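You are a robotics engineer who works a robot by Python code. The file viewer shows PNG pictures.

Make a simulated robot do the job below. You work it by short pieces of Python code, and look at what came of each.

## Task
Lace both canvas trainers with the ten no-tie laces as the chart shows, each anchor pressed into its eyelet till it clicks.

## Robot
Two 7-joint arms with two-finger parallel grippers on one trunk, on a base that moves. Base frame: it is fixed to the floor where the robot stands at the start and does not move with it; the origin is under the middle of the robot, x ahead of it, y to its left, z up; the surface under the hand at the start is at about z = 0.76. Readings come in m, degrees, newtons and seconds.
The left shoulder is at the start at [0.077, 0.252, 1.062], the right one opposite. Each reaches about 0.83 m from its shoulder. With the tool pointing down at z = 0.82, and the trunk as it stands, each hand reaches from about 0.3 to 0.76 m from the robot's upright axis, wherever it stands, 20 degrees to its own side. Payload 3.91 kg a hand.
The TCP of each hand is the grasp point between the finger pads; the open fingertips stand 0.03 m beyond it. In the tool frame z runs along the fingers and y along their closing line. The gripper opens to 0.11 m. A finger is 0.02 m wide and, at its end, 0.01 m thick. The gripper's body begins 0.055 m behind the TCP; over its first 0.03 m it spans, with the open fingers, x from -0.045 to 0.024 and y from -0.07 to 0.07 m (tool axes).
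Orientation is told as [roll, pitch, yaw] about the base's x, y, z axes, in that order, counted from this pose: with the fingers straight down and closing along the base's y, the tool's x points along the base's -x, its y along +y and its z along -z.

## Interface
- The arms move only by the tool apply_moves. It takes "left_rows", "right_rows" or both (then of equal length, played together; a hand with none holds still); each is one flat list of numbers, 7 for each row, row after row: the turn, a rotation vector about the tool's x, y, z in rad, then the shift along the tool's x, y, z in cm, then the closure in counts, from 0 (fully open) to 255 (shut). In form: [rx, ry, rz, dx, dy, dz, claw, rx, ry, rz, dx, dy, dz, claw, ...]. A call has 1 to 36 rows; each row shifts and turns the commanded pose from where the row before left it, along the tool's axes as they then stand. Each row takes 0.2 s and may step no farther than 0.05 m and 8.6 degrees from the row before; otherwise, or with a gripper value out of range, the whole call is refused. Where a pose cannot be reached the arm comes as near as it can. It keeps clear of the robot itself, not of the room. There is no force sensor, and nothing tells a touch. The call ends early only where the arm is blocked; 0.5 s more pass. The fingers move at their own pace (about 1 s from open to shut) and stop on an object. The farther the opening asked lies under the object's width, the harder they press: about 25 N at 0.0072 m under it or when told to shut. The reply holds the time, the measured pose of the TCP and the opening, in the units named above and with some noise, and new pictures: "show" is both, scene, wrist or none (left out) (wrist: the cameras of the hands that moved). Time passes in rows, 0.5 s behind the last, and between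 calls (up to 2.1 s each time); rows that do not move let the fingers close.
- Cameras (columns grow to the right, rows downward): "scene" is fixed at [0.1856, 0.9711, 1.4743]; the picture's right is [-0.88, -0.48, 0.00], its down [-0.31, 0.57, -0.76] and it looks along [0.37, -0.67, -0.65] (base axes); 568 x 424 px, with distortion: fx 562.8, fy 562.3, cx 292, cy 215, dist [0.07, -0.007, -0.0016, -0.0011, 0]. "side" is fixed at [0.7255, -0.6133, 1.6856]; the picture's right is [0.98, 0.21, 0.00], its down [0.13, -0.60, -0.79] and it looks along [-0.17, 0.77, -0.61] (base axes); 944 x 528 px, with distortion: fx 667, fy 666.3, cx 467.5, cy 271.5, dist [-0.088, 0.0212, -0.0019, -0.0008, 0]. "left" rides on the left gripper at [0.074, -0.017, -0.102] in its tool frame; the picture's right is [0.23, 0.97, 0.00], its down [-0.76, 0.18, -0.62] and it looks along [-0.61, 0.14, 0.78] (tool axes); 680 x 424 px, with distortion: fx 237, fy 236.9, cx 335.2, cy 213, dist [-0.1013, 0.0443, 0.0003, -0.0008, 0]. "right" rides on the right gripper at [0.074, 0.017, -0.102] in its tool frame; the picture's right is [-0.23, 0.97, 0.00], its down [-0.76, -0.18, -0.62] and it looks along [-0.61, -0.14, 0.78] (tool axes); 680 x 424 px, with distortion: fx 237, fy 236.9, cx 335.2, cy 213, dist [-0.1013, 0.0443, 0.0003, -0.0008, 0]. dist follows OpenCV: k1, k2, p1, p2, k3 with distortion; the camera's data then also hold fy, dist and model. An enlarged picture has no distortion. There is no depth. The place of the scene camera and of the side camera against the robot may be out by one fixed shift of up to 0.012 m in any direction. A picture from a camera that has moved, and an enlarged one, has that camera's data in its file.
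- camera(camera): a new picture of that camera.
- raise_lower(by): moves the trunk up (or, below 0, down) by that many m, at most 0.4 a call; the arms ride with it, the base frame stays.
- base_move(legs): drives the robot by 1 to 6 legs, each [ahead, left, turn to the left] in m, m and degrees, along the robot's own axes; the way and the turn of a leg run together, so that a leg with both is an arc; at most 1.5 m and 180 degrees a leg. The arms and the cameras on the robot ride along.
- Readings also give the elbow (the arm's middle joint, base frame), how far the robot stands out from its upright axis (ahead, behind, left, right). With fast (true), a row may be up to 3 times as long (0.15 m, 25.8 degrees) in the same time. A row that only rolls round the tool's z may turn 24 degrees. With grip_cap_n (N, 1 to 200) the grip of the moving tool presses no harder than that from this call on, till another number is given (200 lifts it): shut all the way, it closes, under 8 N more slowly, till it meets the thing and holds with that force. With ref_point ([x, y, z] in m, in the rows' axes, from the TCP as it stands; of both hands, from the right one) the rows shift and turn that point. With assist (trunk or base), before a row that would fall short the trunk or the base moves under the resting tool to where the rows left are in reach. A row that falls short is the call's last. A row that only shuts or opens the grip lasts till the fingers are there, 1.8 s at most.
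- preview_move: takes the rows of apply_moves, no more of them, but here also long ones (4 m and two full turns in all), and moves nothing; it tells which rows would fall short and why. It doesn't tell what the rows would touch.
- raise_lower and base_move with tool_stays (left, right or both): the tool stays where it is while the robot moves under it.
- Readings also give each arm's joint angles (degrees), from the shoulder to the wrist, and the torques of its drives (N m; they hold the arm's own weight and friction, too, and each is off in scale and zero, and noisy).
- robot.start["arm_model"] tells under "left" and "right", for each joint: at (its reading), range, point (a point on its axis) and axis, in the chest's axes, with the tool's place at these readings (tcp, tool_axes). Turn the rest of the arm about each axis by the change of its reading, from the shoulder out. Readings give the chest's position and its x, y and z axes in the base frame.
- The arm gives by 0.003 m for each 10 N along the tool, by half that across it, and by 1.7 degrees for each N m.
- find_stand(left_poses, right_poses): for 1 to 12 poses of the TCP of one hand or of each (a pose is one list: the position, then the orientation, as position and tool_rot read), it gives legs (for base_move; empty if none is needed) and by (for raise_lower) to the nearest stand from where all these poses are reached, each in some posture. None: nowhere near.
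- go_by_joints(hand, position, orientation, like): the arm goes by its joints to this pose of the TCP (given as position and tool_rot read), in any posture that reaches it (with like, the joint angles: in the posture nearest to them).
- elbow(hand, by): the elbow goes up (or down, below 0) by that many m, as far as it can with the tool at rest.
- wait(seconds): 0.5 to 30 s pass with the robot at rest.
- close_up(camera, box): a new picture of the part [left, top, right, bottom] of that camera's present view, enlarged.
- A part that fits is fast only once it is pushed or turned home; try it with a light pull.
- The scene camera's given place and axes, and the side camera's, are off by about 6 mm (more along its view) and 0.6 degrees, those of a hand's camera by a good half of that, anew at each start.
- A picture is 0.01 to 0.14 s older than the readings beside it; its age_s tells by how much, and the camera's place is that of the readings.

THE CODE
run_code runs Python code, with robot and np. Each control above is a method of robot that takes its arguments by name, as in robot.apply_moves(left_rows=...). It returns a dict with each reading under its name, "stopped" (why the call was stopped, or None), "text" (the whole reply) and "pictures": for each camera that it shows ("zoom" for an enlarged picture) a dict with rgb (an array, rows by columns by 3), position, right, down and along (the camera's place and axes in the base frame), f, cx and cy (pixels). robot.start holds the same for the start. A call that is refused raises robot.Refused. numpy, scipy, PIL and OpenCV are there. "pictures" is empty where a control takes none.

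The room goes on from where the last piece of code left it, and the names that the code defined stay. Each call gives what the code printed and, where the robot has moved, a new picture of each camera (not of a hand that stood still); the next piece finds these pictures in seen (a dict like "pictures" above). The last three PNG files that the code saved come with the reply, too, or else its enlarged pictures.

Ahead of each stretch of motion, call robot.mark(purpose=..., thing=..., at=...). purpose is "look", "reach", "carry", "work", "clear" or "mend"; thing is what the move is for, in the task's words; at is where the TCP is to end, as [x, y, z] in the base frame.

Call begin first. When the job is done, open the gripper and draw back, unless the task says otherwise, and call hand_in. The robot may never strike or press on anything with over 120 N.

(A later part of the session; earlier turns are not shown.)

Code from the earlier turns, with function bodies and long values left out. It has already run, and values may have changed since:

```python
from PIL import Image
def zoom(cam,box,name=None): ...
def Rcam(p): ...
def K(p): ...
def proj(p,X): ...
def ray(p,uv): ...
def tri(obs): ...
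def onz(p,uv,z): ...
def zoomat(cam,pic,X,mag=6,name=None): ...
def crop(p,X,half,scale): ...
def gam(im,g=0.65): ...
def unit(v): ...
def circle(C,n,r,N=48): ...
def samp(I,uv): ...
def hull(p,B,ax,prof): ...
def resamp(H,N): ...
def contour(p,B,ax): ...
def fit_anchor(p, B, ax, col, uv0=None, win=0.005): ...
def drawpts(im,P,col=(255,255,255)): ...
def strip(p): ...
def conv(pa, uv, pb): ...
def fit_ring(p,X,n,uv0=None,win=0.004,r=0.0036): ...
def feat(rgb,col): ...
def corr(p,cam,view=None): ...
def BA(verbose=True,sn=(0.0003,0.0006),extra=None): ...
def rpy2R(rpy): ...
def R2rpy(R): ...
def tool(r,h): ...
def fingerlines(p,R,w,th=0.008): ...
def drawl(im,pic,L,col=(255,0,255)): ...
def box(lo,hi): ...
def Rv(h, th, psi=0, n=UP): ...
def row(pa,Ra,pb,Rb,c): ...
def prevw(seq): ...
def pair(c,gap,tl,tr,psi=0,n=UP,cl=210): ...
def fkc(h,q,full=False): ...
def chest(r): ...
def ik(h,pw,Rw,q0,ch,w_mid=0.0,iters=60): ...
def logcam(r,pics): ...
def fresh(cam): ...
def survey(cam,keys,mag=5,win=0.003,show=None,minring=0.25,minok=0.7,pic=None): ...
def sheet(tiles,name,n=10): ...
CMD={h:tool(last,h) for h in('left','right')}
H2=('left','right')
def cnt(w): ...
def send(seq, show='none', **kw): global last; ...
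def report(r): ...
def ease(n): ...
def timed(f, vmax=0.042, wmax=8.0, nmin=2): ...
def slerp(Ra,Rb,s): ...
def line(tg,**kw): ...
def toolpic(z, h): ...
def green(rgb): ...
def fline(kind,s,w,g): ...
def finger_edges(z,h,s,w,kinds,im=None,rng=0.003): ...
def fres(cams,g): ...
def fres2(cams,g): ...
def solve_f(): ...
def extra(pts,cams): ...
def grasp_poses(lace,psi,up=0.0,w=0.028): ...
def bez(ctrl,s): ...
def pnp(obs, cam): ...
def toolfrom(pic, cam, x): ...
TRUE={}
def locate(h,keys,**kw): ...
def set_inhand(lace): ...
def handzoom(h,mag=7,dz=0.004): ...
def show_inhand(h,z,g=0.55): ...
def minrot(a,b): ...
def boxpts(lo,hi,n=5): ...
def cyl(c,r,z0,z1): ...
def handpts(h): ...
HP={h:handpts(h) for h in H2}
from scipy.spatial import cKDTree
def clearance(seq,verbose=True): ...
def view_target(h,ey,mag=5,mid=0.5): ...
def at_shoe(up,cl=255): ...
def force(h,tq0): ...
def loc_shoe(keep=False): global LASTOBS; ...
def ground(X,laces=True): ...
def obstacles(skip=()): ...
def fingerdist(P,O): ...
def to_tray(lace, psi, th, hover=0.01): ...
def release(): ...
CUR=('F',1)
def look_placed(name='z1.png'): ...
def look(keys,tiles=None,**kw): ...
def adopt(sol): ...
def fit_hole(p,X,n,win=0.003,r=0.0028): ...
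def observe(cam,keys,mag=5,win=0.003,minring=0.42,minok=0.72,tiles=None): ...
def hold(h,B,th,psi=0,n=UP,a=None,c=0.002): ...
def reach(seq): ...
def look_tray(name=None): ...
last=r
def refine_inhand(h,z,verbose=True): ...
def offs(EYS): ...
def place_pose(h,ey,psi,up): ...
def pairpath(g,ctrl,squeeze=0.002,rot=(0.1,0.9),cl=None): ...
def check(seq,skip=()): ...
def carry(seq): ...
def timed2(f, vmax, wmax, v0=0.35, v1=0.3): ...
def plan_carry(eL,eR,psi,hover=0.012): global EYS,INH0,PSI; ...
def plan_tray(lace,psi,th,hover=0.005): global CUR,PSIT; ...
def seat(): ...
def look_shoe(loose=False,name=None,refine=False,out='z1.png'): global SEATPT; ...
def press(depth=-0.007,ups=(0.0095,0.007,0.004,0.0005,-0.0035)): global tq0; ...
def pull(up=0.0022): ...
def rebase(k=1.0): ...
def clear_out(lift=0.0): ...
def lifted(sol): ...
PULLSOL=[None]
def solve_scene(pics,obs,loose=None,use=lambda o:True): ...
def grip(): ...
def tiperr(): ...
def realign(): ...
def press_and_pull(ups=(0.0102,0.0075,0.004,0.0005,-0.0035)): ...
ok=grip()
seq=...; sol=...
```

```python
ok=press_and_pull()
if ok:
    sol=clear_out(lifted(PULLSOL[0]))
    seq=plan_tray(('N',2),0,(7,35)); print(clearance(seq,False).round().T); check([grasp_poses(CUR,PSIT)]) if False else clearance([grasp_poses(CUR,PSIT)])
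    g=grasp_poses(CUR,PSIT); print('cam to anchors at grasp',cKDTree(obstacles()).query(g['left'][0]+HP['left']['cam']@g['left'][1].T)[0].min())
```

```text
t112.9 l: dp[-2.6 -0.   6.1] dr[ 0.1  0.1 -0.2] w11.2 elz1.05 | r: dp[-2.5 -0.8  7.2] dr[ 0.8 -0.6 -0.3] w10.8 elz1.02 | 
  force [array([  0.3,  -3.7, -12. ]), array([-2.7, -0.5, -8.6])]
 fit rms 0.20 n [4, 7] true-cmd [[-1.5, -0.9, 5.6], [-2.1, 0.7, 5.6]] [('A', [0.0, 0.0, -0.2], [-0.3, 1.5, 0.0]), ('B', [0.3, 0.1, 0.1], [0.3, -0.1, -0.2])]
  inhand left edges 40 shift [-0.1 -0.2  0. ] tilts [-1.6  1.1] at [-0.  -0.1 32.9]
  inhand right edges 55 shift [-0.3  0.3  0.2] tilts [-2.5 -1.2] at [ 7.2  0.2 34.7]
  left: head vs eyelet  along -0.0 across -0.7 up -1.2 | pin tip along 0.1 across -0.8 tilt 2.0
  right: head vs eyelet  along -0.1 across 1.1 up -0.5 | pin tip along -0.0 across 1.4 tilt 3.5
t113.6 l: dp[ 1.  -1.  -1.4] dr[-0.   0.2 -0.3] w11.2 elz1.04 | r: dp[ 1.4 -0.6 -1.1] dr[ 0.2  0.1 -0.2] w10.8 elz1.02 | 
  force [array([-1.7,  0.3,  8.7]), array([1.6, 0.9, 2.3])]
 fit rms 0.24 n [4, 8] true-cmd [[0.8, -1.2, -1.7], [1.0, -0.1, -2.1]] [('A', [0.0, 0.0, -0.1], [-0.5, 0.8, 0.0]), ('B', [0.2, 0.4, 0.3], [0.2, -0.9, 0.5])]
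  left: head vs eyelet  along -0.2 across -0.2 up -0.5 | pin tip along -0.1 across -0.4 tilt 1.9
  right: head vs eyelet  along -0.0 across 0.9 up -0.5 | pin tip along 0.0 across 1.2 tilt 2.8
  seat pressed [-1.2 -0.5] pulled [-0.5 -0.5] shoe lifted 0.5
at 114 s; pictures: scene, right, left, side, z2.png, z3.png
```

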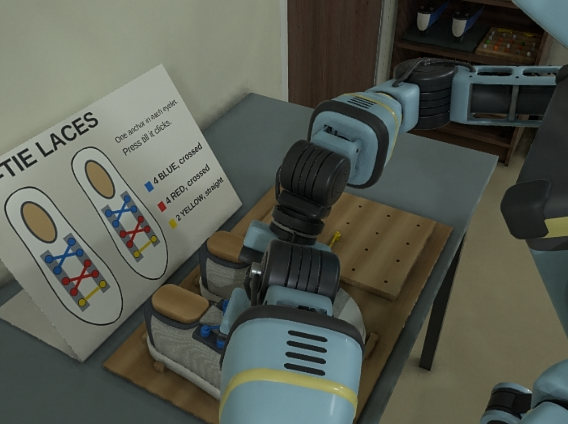

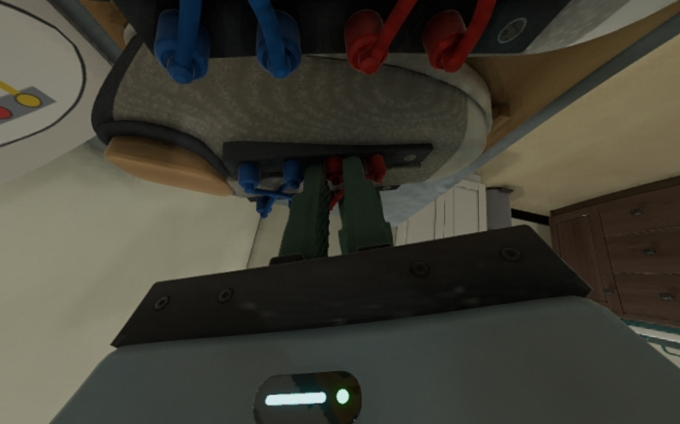

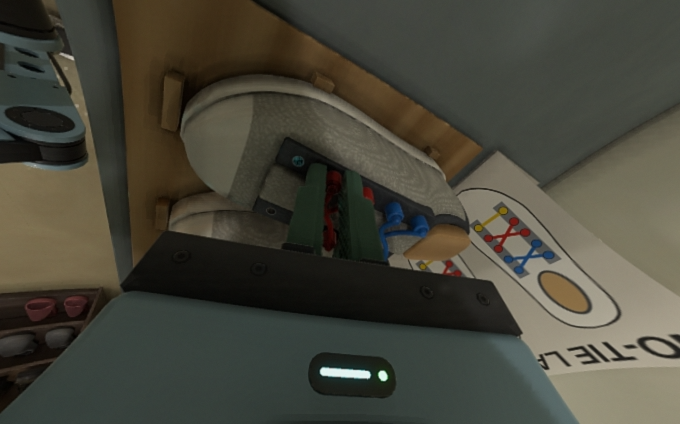

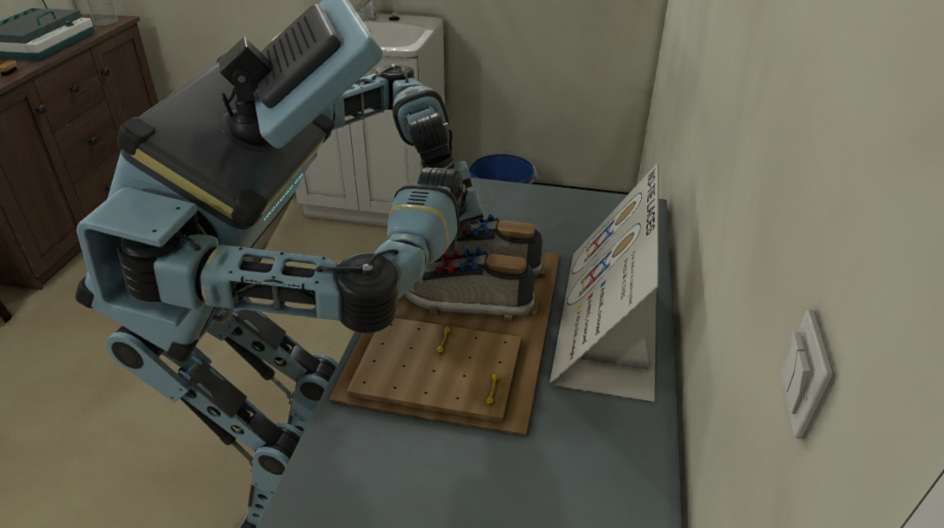

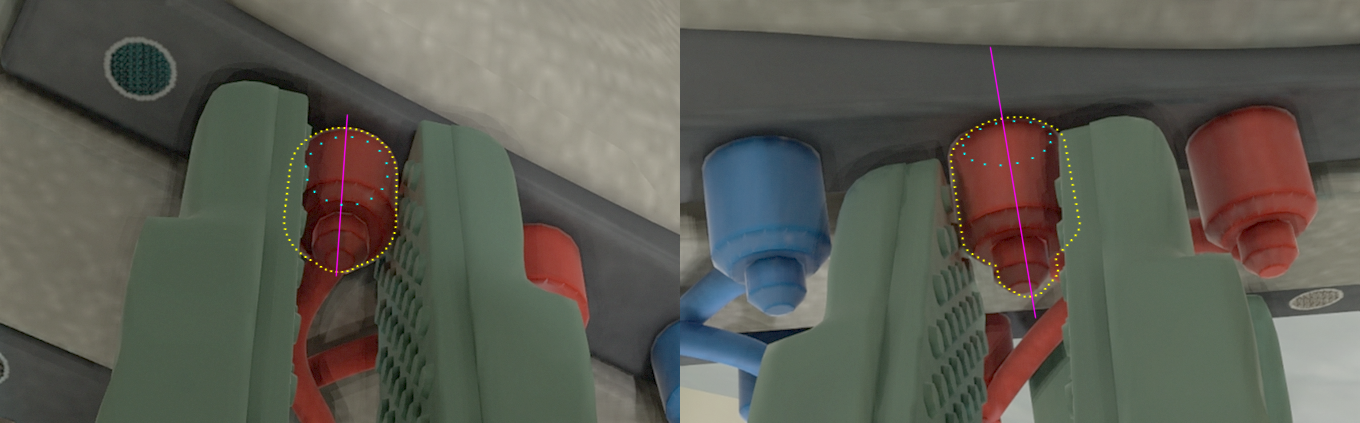

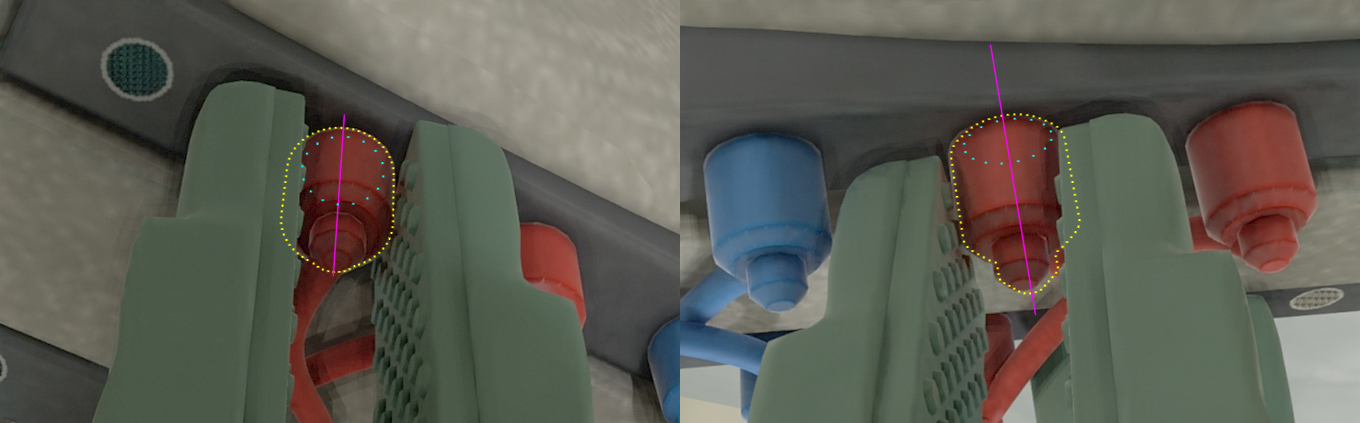

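```python
sol=clear_out(lifted(PULLSOL[0]))
seq=plan_tray(('N',2),0,(7,35)); print(clearance(seq,False).round().T); clearance([grasp_poses(CUR,PSIT)])
g=grasp_poses(CUR,PSIT); print('cam to anchors at grasp',cKDTree(obstacles()).query(g['left'][0]+HP['left']['cam']@g['left'][1].T)[0].min())
```

```text
t115.1 l: dp[-0.1 -0.9  0.3] dr[-0.1  0.2 -0. ] w15.9 elz1.05 | r: dp[ 0.9 -1.1  1.6] dr[ 0.2 -0.  -0.3] w15.9 elz1.04 | 
 fit rms 0.30 n [4, 7] true-cmd [[-0.3, -0.6, -0.8], [-0.2, -0.4, 0.9]] [('B', [-0.0, 0.0, 0.4], [-0.5, -0.4, -0.0])]
  seat residuals [('l', 'BL1', [0.2, 0.1]), ('l', 'BL3', [-0.4, -0.1]), ('l', 'BL4', [-0.3, -0.1]), ('l', 'BR2', [0.1, -0.2]), ('r', 'BL3', [0.5, 0.2]), ('r', 'BL4', [0.1, -0.2]), ('r', 'BR1', [-0.9, 0.5]), ('r', 'BR2', [0.1, 0.6]), ('r', 'BR3', [0.5, 0.0]), ('r', 'BR4', [-0.1, 0.3])]
hands 31.0 cams [39. 63.] fingers [ 37.  46.  54.  58.  58.  57.  49. 112.  85.  55.  33.  20.  12.   8.   6.]
  finger to other anchors [20, 30, 35, 43, 41, 39, 36, 54, 69, 40, 21, 13, 8, 6, 6] cam/body to anchors 22
  every row is in reach
[[ 31.  31.  31.  32.  33.  33.  34.  34.  34.  34.  34.  34.  34.  34.  34.]
 [ 37.  46.  54.  59.  60.  57.  49. 113.  86.  56.  34.  21.  13.   9.   7.]
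 [ 38.  46.  54.  58.  58. 133. 127. 112.  85.  55.  33.  20.  12.   8.   6.]
 [209. 173. 180. 183. 184. 180. 170. 150. 118.  87.  65.  53.  45.  41.  39.]
 [ 90. 114. 177. 182. 185. 184. 178. 164. 136. 107.  90.  77.  69.  65.  63.]]
hands 34.0 cams [34. 58.] fingers [1.]
cam to anchors at grasp 0.017088838585124225
at 115 s; pictures: scene, right, left, side, z1.png
```

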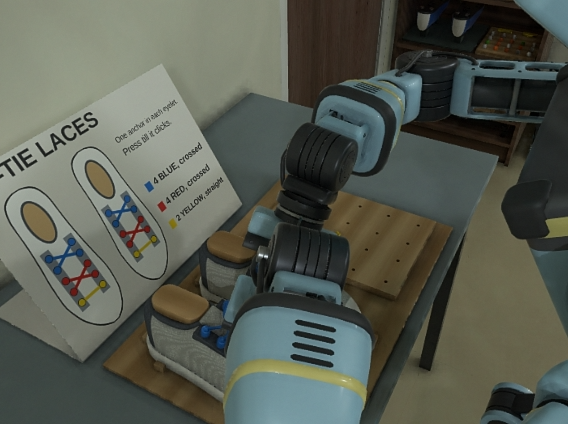

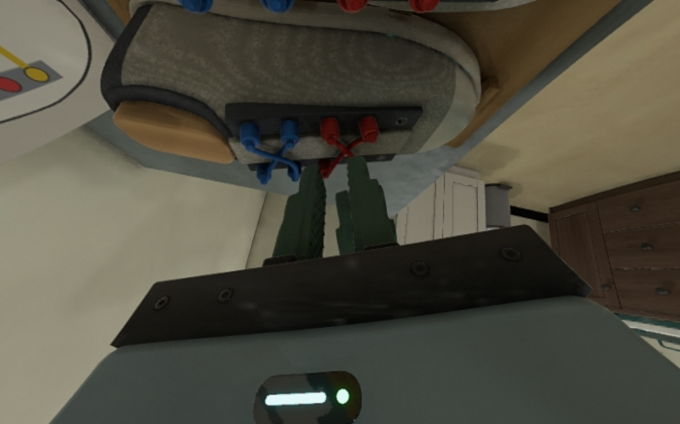

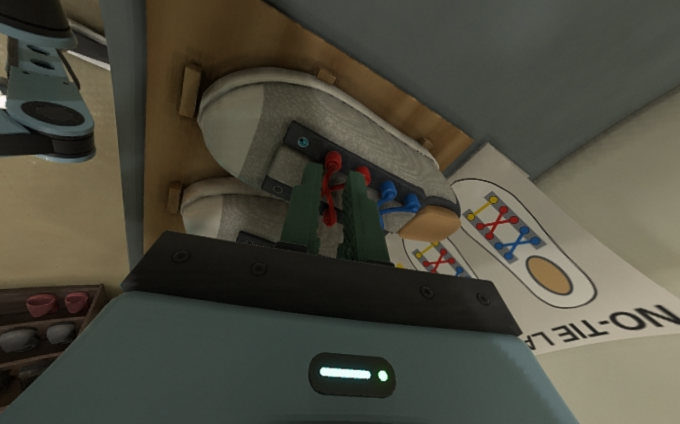

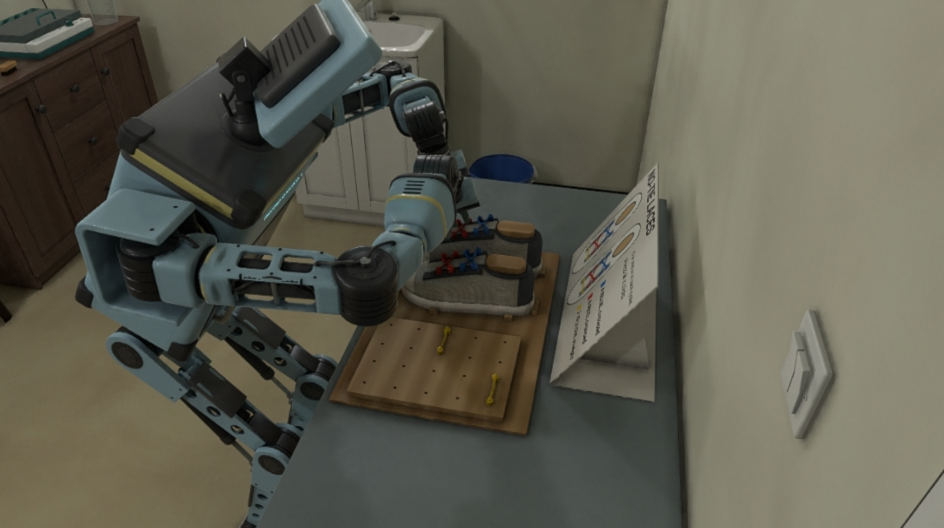

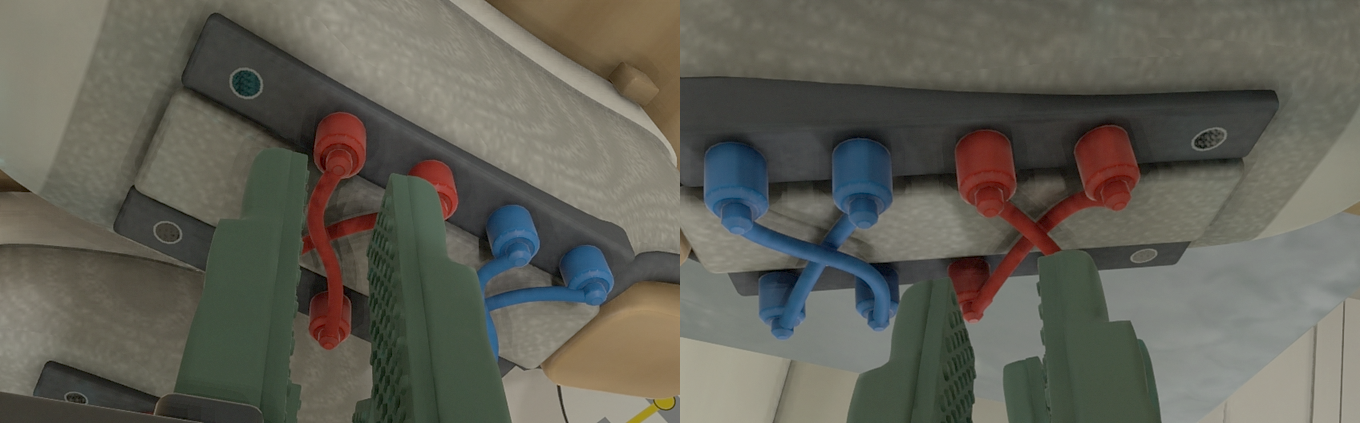

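```python
reach(seq); sol=look_tray('z2.png')
ok=max(np.linalg.norm(TRUE[h][0]-CMD[h][0]) for h in H2)<0.004 and np.median(np.abs(sol['res']))<0.2
if ok: ok=grip()
if ok:
    seq=plan_carry(('AL',0),('AR',0),0,hover=0.013); c=clearance(seq,False); print(c.round().T); clearance([at_shoe(0)])
    for h in H2: print(h,ik(h,*at_shoe(0)[h][:2],last[h+'_joint angles'],chest(last))[0].round())
```

```text
t118.5 l: dp[ 0.  -1.1  0.8] dr[-0.   0.3  0.1] w23.6 elz1.00 | r: dp[-0.2 -0.   0.6] dr[ 0.3  0.2 -0.1] w23.7 elz0.97 | 
 fit rms 0.14 n [8, 13] true-cmd [[-0.5, -1.1, 0.6], [-0.3, 0.1, -0.5]] []
t119.7 l: dp[ 1.3 -0.5  1.1] dr[-0.   0.3  0.1] w10.9 elz1.00 | r: dp[ 1.1 -0.   1. ] dr[ 0.2  0.2 -0. ] w10.5 elz0.97 | 
 fit rms 0.12 n [8, 12] true-cmd [[0.3, -0.5, 0.7], [0.7, -0.1, 0.2]] []
left anchor in tool [ 2.0159 -0.1209 34.1324] [-0.1211 -0.0059 -0.9926]
right anchor in tool [ 7.2954  0.6095 33.8808] [-0.5758  0.0047 -0.8176]
  low corner above underside [3.6, 2.0] contact begins at [4.7, 5.4]
hands 27.0 cams [38. 62.] fingers [  5.  14.  30.  57.  91. 118. 115.  71.  67.  53.  38.  27.  20.  16.  15.]
  finger to other anchors [76, 76, 78, 78, 74, 64, 58, 52, 50, 36, 23, 15, 10, 9, 8] cam/body to anchors 21
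  every row is in reach
  pins: over ground [-5, 4, 20, 47, 81, 109, 124, 62, 56, 43, 28, 17, 10, 6, 5] to anchors [119, 119, 111, 98, 83, 69, 57, 46, 40, 33, 25, 20, 19, 19, 19]
  at seat: finger to neighbours [4.7, 4.8] opened [2.3, 2.3]
[[ 34.  34.  34.  34.  34.  33.  30.  28.  28.  27.  27.  27.  27.  27.  27.]
 [  6.  15.  32.  58.  92. 119. 115.  71.  67.  55.  40.  29.  22.  18.  17.]
 [  5.  14.  30.  57.  91. 118. 132. 133.  74.  53.  38.  27.  20.  16.  15.]
 [ 38.  47.  63.  90. 126. 159. 182. 191. 187. 174. 159. 148. 141. 137. 136.]
 [ 62.  71.  87. 109. 142. 169. 181. 179. 166. 148. 132. 122. 116. 112. 111.]]
hands 27.0 cams [122.  98.] fingers [1.]
left [116.  46. -85. 137.  69. -86.  -0.]
right [108.  20. -85. 122.  56. -65.   8.]
at 120 s; pictures: scene, right, left, side, z2.png, z3.png
```

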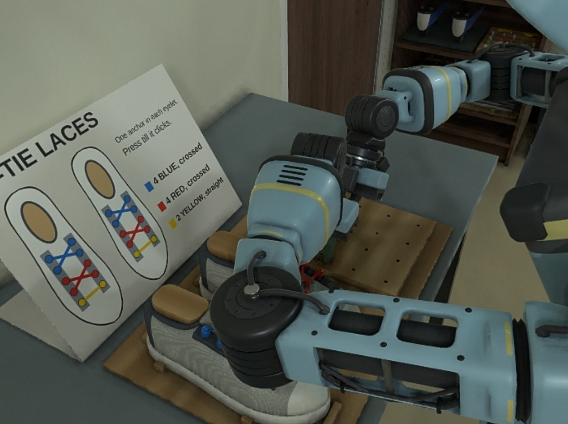

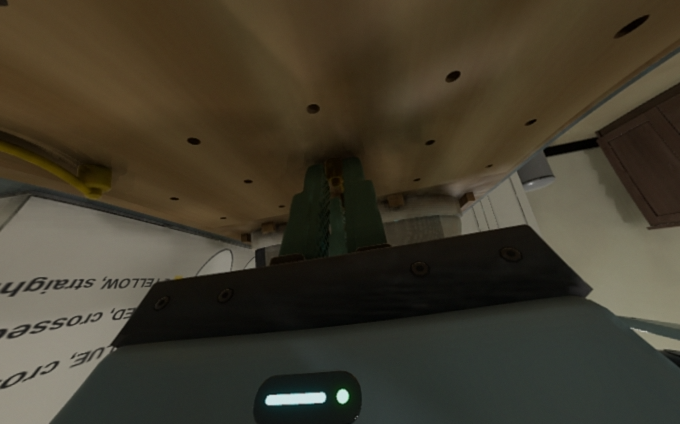

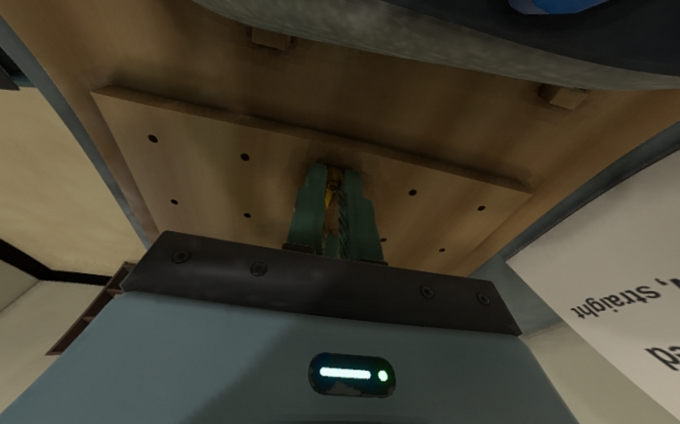

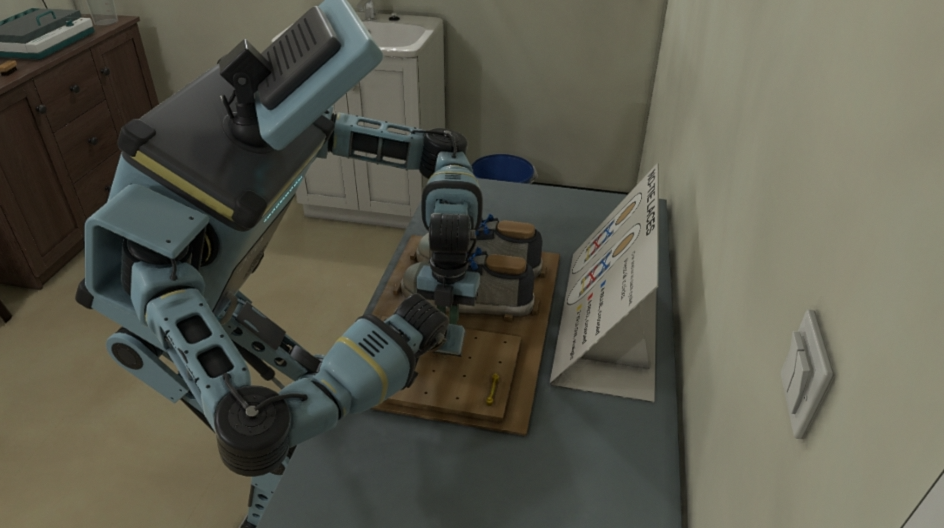

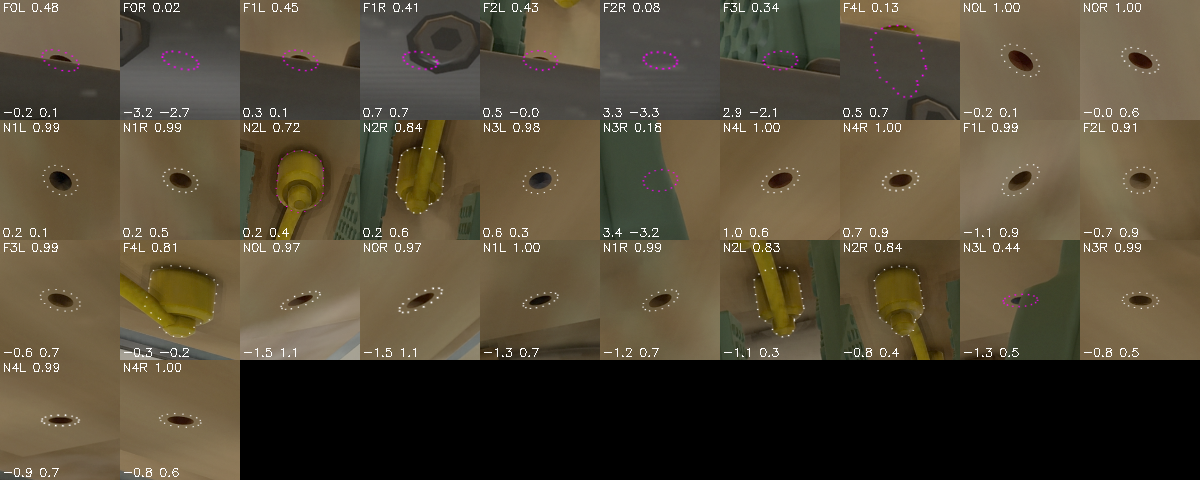

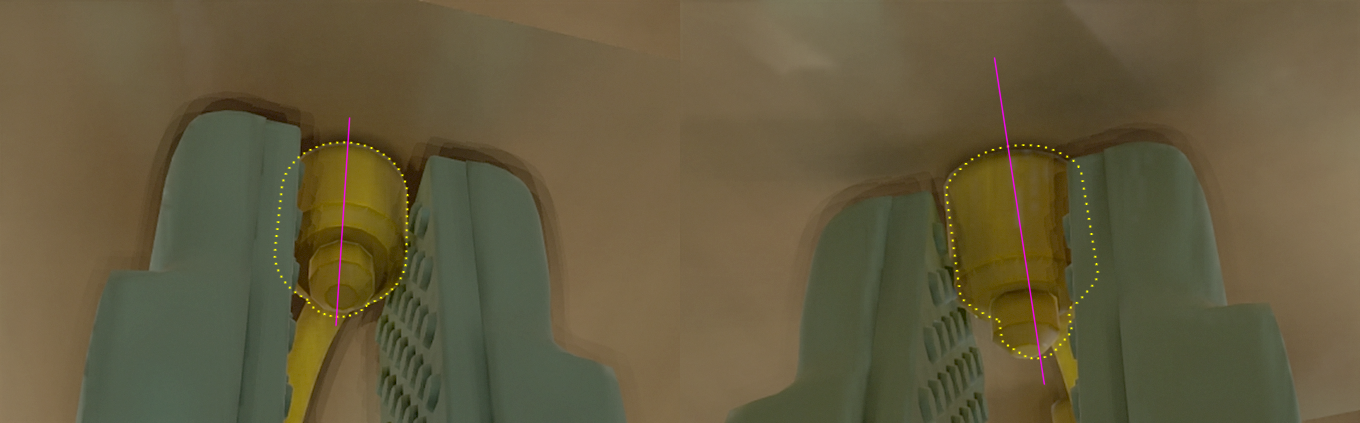

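```python
carry(seq); sol=look_shoe(name='z2.png',refine=True); print(tiperr())
```

```text
t123.2 l: dp[-0.5  1.7 -1.1] dr[-0.2  0.4 -0. ] w10.9 elz1.03 | r: dp[ 1.5 -1.2 -0.2] dr[0.6 0.1 0.2] w10.4 elz1.00 | 
 fit rms 0.35 n [12, 6] true-cmd [[0.2, 1.5, -0.6], [0.8, -0.4, -1.3]] [('A', [0.0, 0.0, -0.1], [-0.6, 0.6, -0.0]), ('B', [0.0, 0.0, -0.0], [0.7, -0.0, 0.0])]
  inhand left edges 46 shift [-0.1 -0.3  0.1] tilts [-4.8 -0.4] at [ 1.3 -0.4 34.3]
  inhand right edges 46 shift [-0.3  0.3  0.3] tilts [-4.3  1.4] at [ 6.5  0.5 34.4]
  left: head vs eyelet  along -0.1 across -0.1 up 12.1 | pin tip along -0.2 across -0.6 tilt 5.1
  right: head vs eyelet  along 0.5 across 0.0 up 11.4 | pin tip along 0.3 across 0.5 tilt 4.9
[0.5436532170893387, 0.5460331391229902]
at 123 s; pictures: scene, right, left, side, z2.png, z1.png
```

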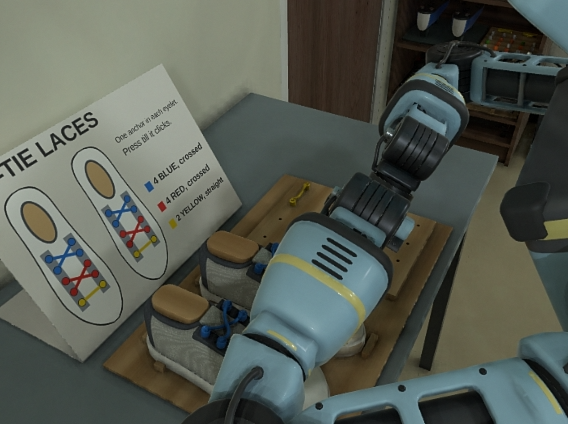

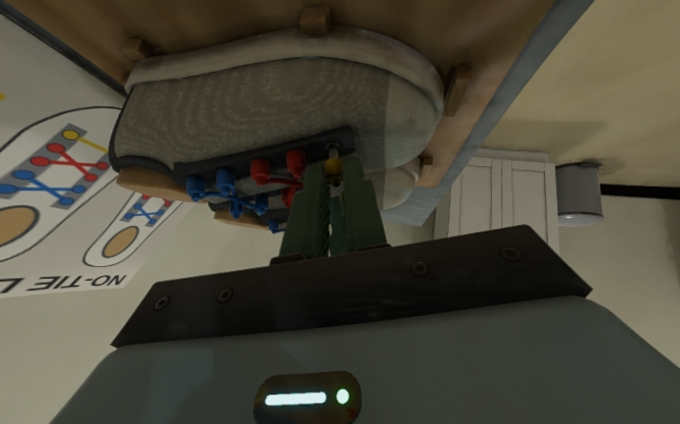

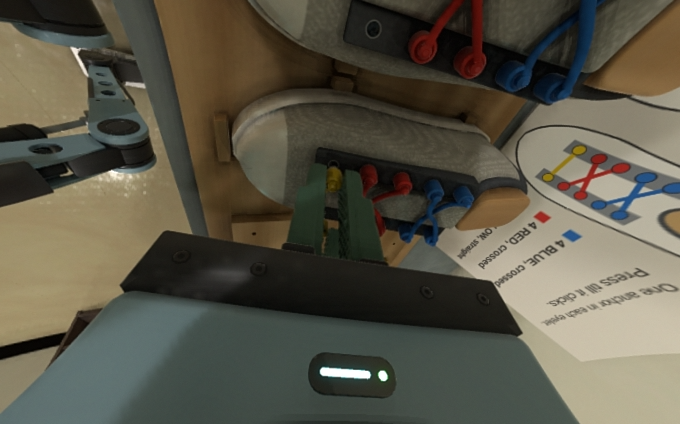

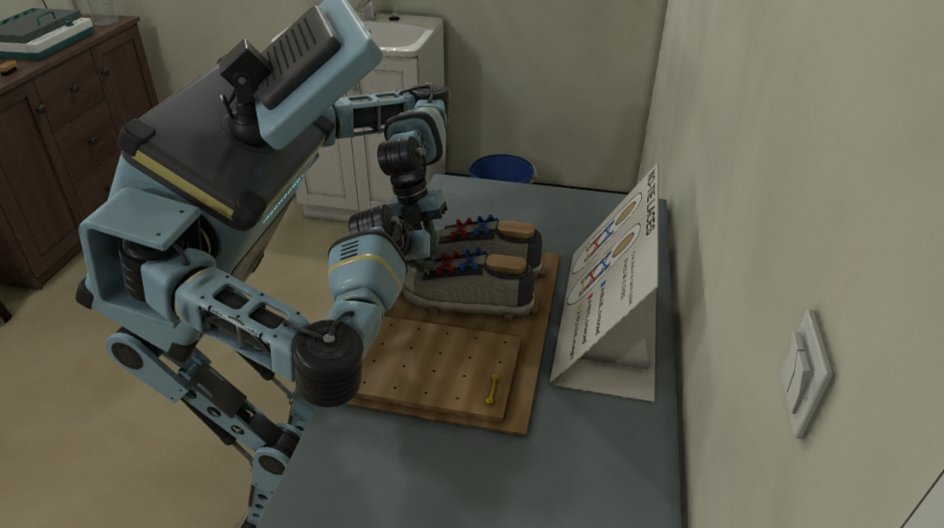

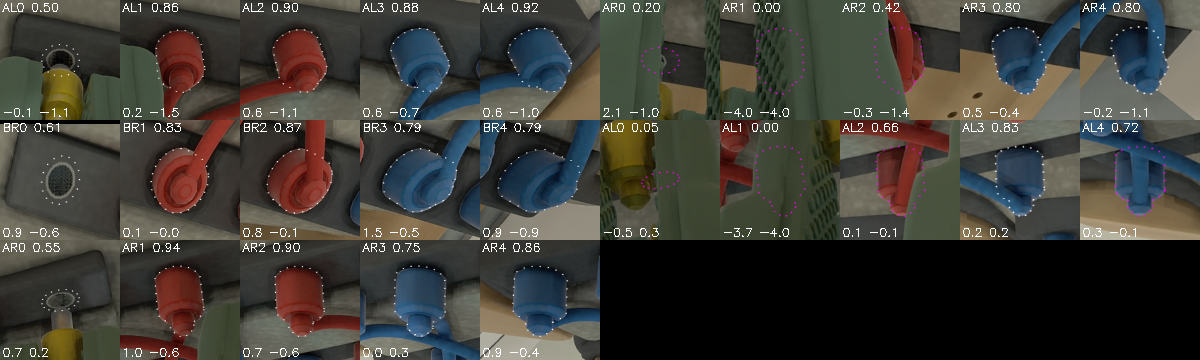

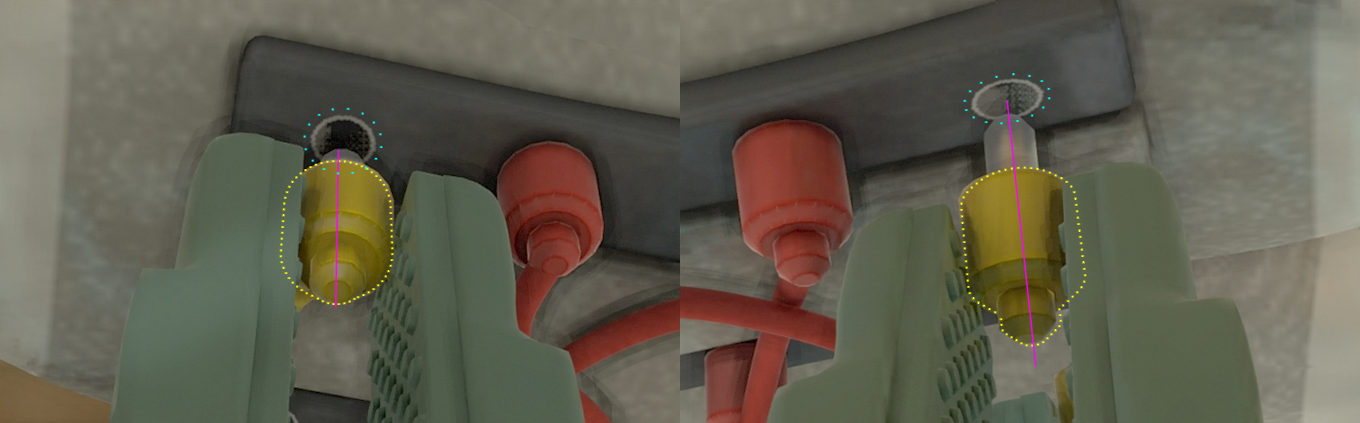

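```python
ok=press_and_pull(); print(ok)
```

```text
t124.7 l: dp[-2.4 -0.   5.2] dr[-0.5  0.4 -0.2] w10.8 elz1.03 | r: dp[-2.9  0.4  5.2] dr[ 0.9 -0.4  0.2] w10.1 elz0.99 | 
  force [array([  3. ,  -0.1, -12.6]), array([-1.6,  0.8, -8.2])]
 fit rms 0.35 n [11, 5] true-cmd [[-1.6, -1.0, 5.0], [-1.8, -0.2, 4.5]] [('A', [0.2, -0.0, -0.3], [0.7, -0.7, -0.5]), ('B', [0.0, 0.0, -0.0], [0.1, -0.6, -0.0])]
  inhand left edges 47 shift [-0.3 -0.3 -0. ] tilts [-3.1 -0.9] at [ 1.3 -0.4 34.1]
  inhand right edges 44 shift [-0.6  0.3  0.1] tilts [-4.  -0.5] at [ 6.3  0.2 34.3]
  left: head vs eyelet  along -0.8 across -0.8 up -0.8 | pin tip along -1.0 across -1.2 tilt 3.9
  right: head vs eyelet  along -0.0 across 0.8 up -0.9 | pin tip along 0.1 across 1.3 tilt 5.1
t125.6 l: dp[ 0.8 -1.2 -0.5] dr[-0.5  0.7 -0.1] w10.9 elz1.03 | r: dp[-0.3  0.1 -0.8] dr[ 0.5 -0.2 -0. ] w10.1 elz0.99 | 
  force [array([2.5, 3.2, 2.5]), array([-2.7, -3.2,  4.6])]
 fit rms 0.33 n [11, 6] true-cmd [[1.3, -1.3, -1.5], [1.7, -0.3, -1.7]] [('A', [0.2, 0.1, -0.0], [1.1, -0.9, 0.8]), ('B', [-0.0, -0.0, 0.0], [-0.4, -0.2, -0.0])]
  left: head vs eyelet  along -0.9 across -0.7 up -0.4 | pin tip along -1.1 across -1.1 tilt 3.9
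  right: head vs eyelet  along -0.1 across 0.7 up -0.5 | pin tip along 0.0 across 1.2 tilt 4.6
  seat pressed [-0.8 -0.9] pulled [-0.4 -0.5] shoe lifted 0.5
True
at 126 s; pictures: scene, right, left, side, z2.png, z3.png
```

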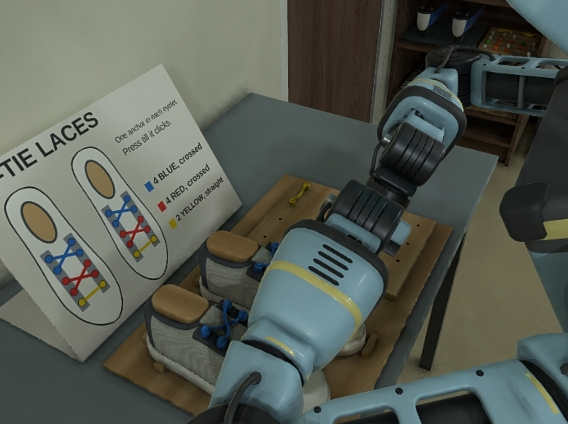

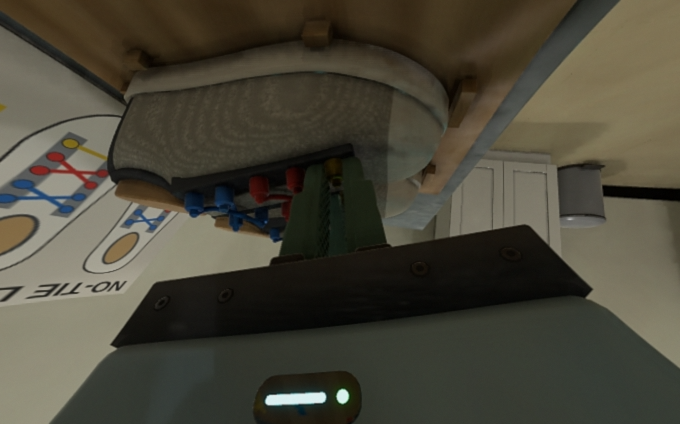

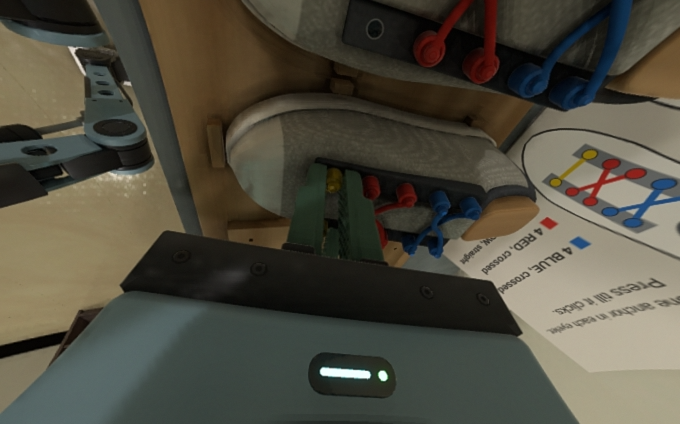

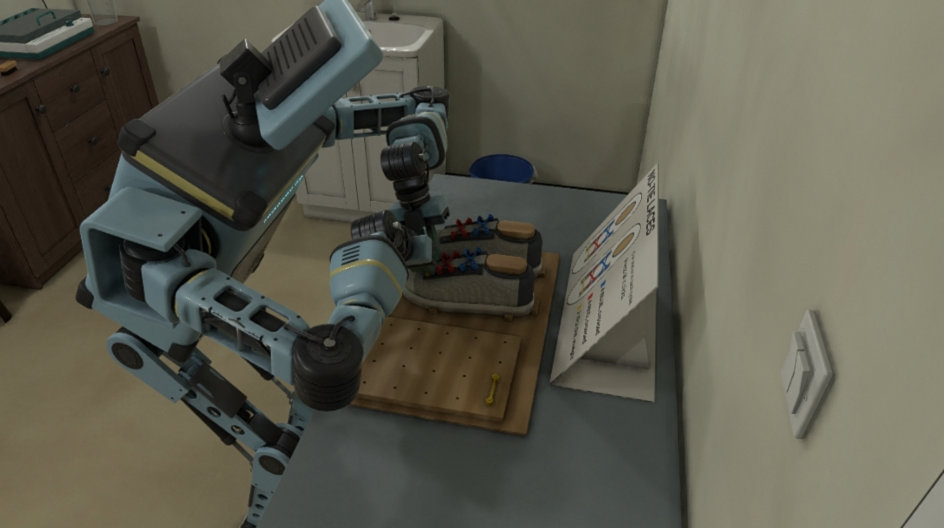

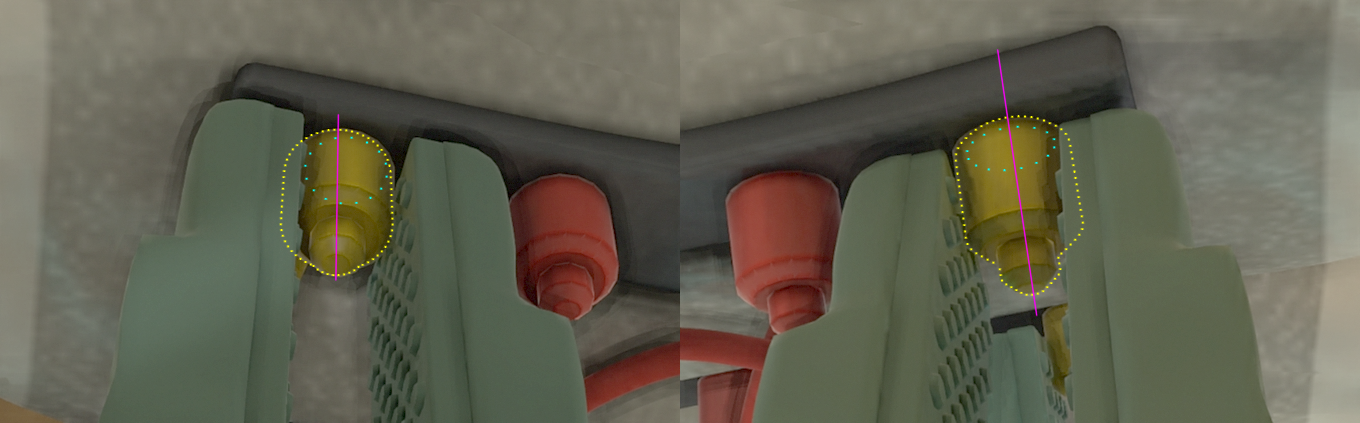

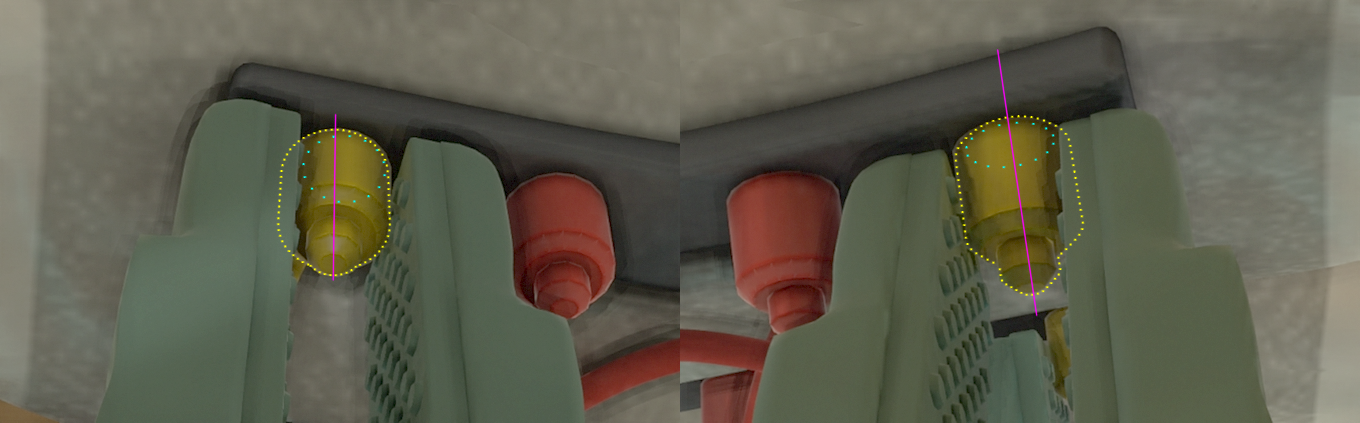

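```python
sol=clear_out(lifted(PULLSOL[0]))
Image.fromarray(gam(zoom('side',[395,215,525,305])['rgb'])).save('z2.png')
seq=plan_tray(('F',4),0,(14,30)); print(clearance(seq,False).round().T)
for h in H2: print(h,ik(h,*grasp_poses(CUR,0)[h][:2],last[h+'_joint angles'],chest(last))[0].round())
```

```text
t127.0 l: dp[0.9 0.3 0.7] dr[-0.3  0.1 -0.2] w15.5 elz1.05 | r: dp[ 0.4 -1.5  2.5] dr[ 0.5 -0.2 -0. ] w16.4 elz1.01 | 
 fit rms 0.30 n [11, 7] true-cmd [[0.2, 0.4, 0.7], [-0.1, -1.0, 1.5]] [('A', [0.0, -0.0, -0.0], [0.4, 0.1, 0.0]), ('B', [-0.0, -0.0, 0.1], [-0.5, 0.4, 0.0])]
  seat residuals [('l', 'AL0', [0.1, 0.3]), ('l', 'AL1', [-0.1, -0.0]), ('l', 'AL2', [-0.0, 0.2]), ('l', 'AL3', [-0.0, -0.2]), ('l', 'AL4', [0.0, 0.1]), ('l', 'AR3', [-0.2, -0.4]), ('l', 'AR4', [0.5, 0.3]), ('l', 'BR1', [0.7, -0.5]), ('l', 'BR2', [0.0, -0.4]), ('l', 'BR3', [-0.5, -0.0]), ('l', 'BR4', [-0.1, 0.3]), ('r', 'AL2', [0.1, 0.0]), ('r', 'AL3', [0.1, -0.4]), ('r', 'AL4', [0.0, -0.1]), ('r', 'AR0', [-0.1, 0.6]), ('r', 'AR1', [0.4, 0.1]), ('r', 'AR2', [-0.4, 0.5]), ('r', 'AR3', [0.3, -0.5]), ('r', 'AR4', [-0.5, 0.2])]
hands 29.0 cams [103.  86.] fingers [ 35.  40.  37.  51. 101.  98.  93.  85.  71.  52.  33.  20.  12.   8.   6.]
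  finger to other anchors [19, 25, 20, 34, 59, 85, 95, 75, 59, 36, 20, 13, 8, 6, 6] cam/body to anchors 77
  every row is in reach
[[ 29.  29.  30.  30.  31.  32.  32.  33.  33.  34.  34.  34.  34.  34.  34.]
 [ 37.  40.  37.  51. 102.  99.  94.  86.  71.  52.  33.  20.  12.   8.   6.]
 [ 35.  44.  99. 101. 101.  98.  93.  85.  71.  52.  33.  20.  12.   8.   6.]
 [156. 159. 155. 148. 137. 123. 107. 103. 172. 152. 133. 120. 112. 108. 106.]
 [130. 137. 144. 149. 152. 153. 167. 161. 150. 132. 112. 100.  92.  88.  86.]]
left [112.  -9. -81.  46.  84. -79. -36.]
right [109.  41. -83.  80. 105. -68. -57.]
at 127 s; pictures: scene, right, left, side, z1.png, z2.png
```

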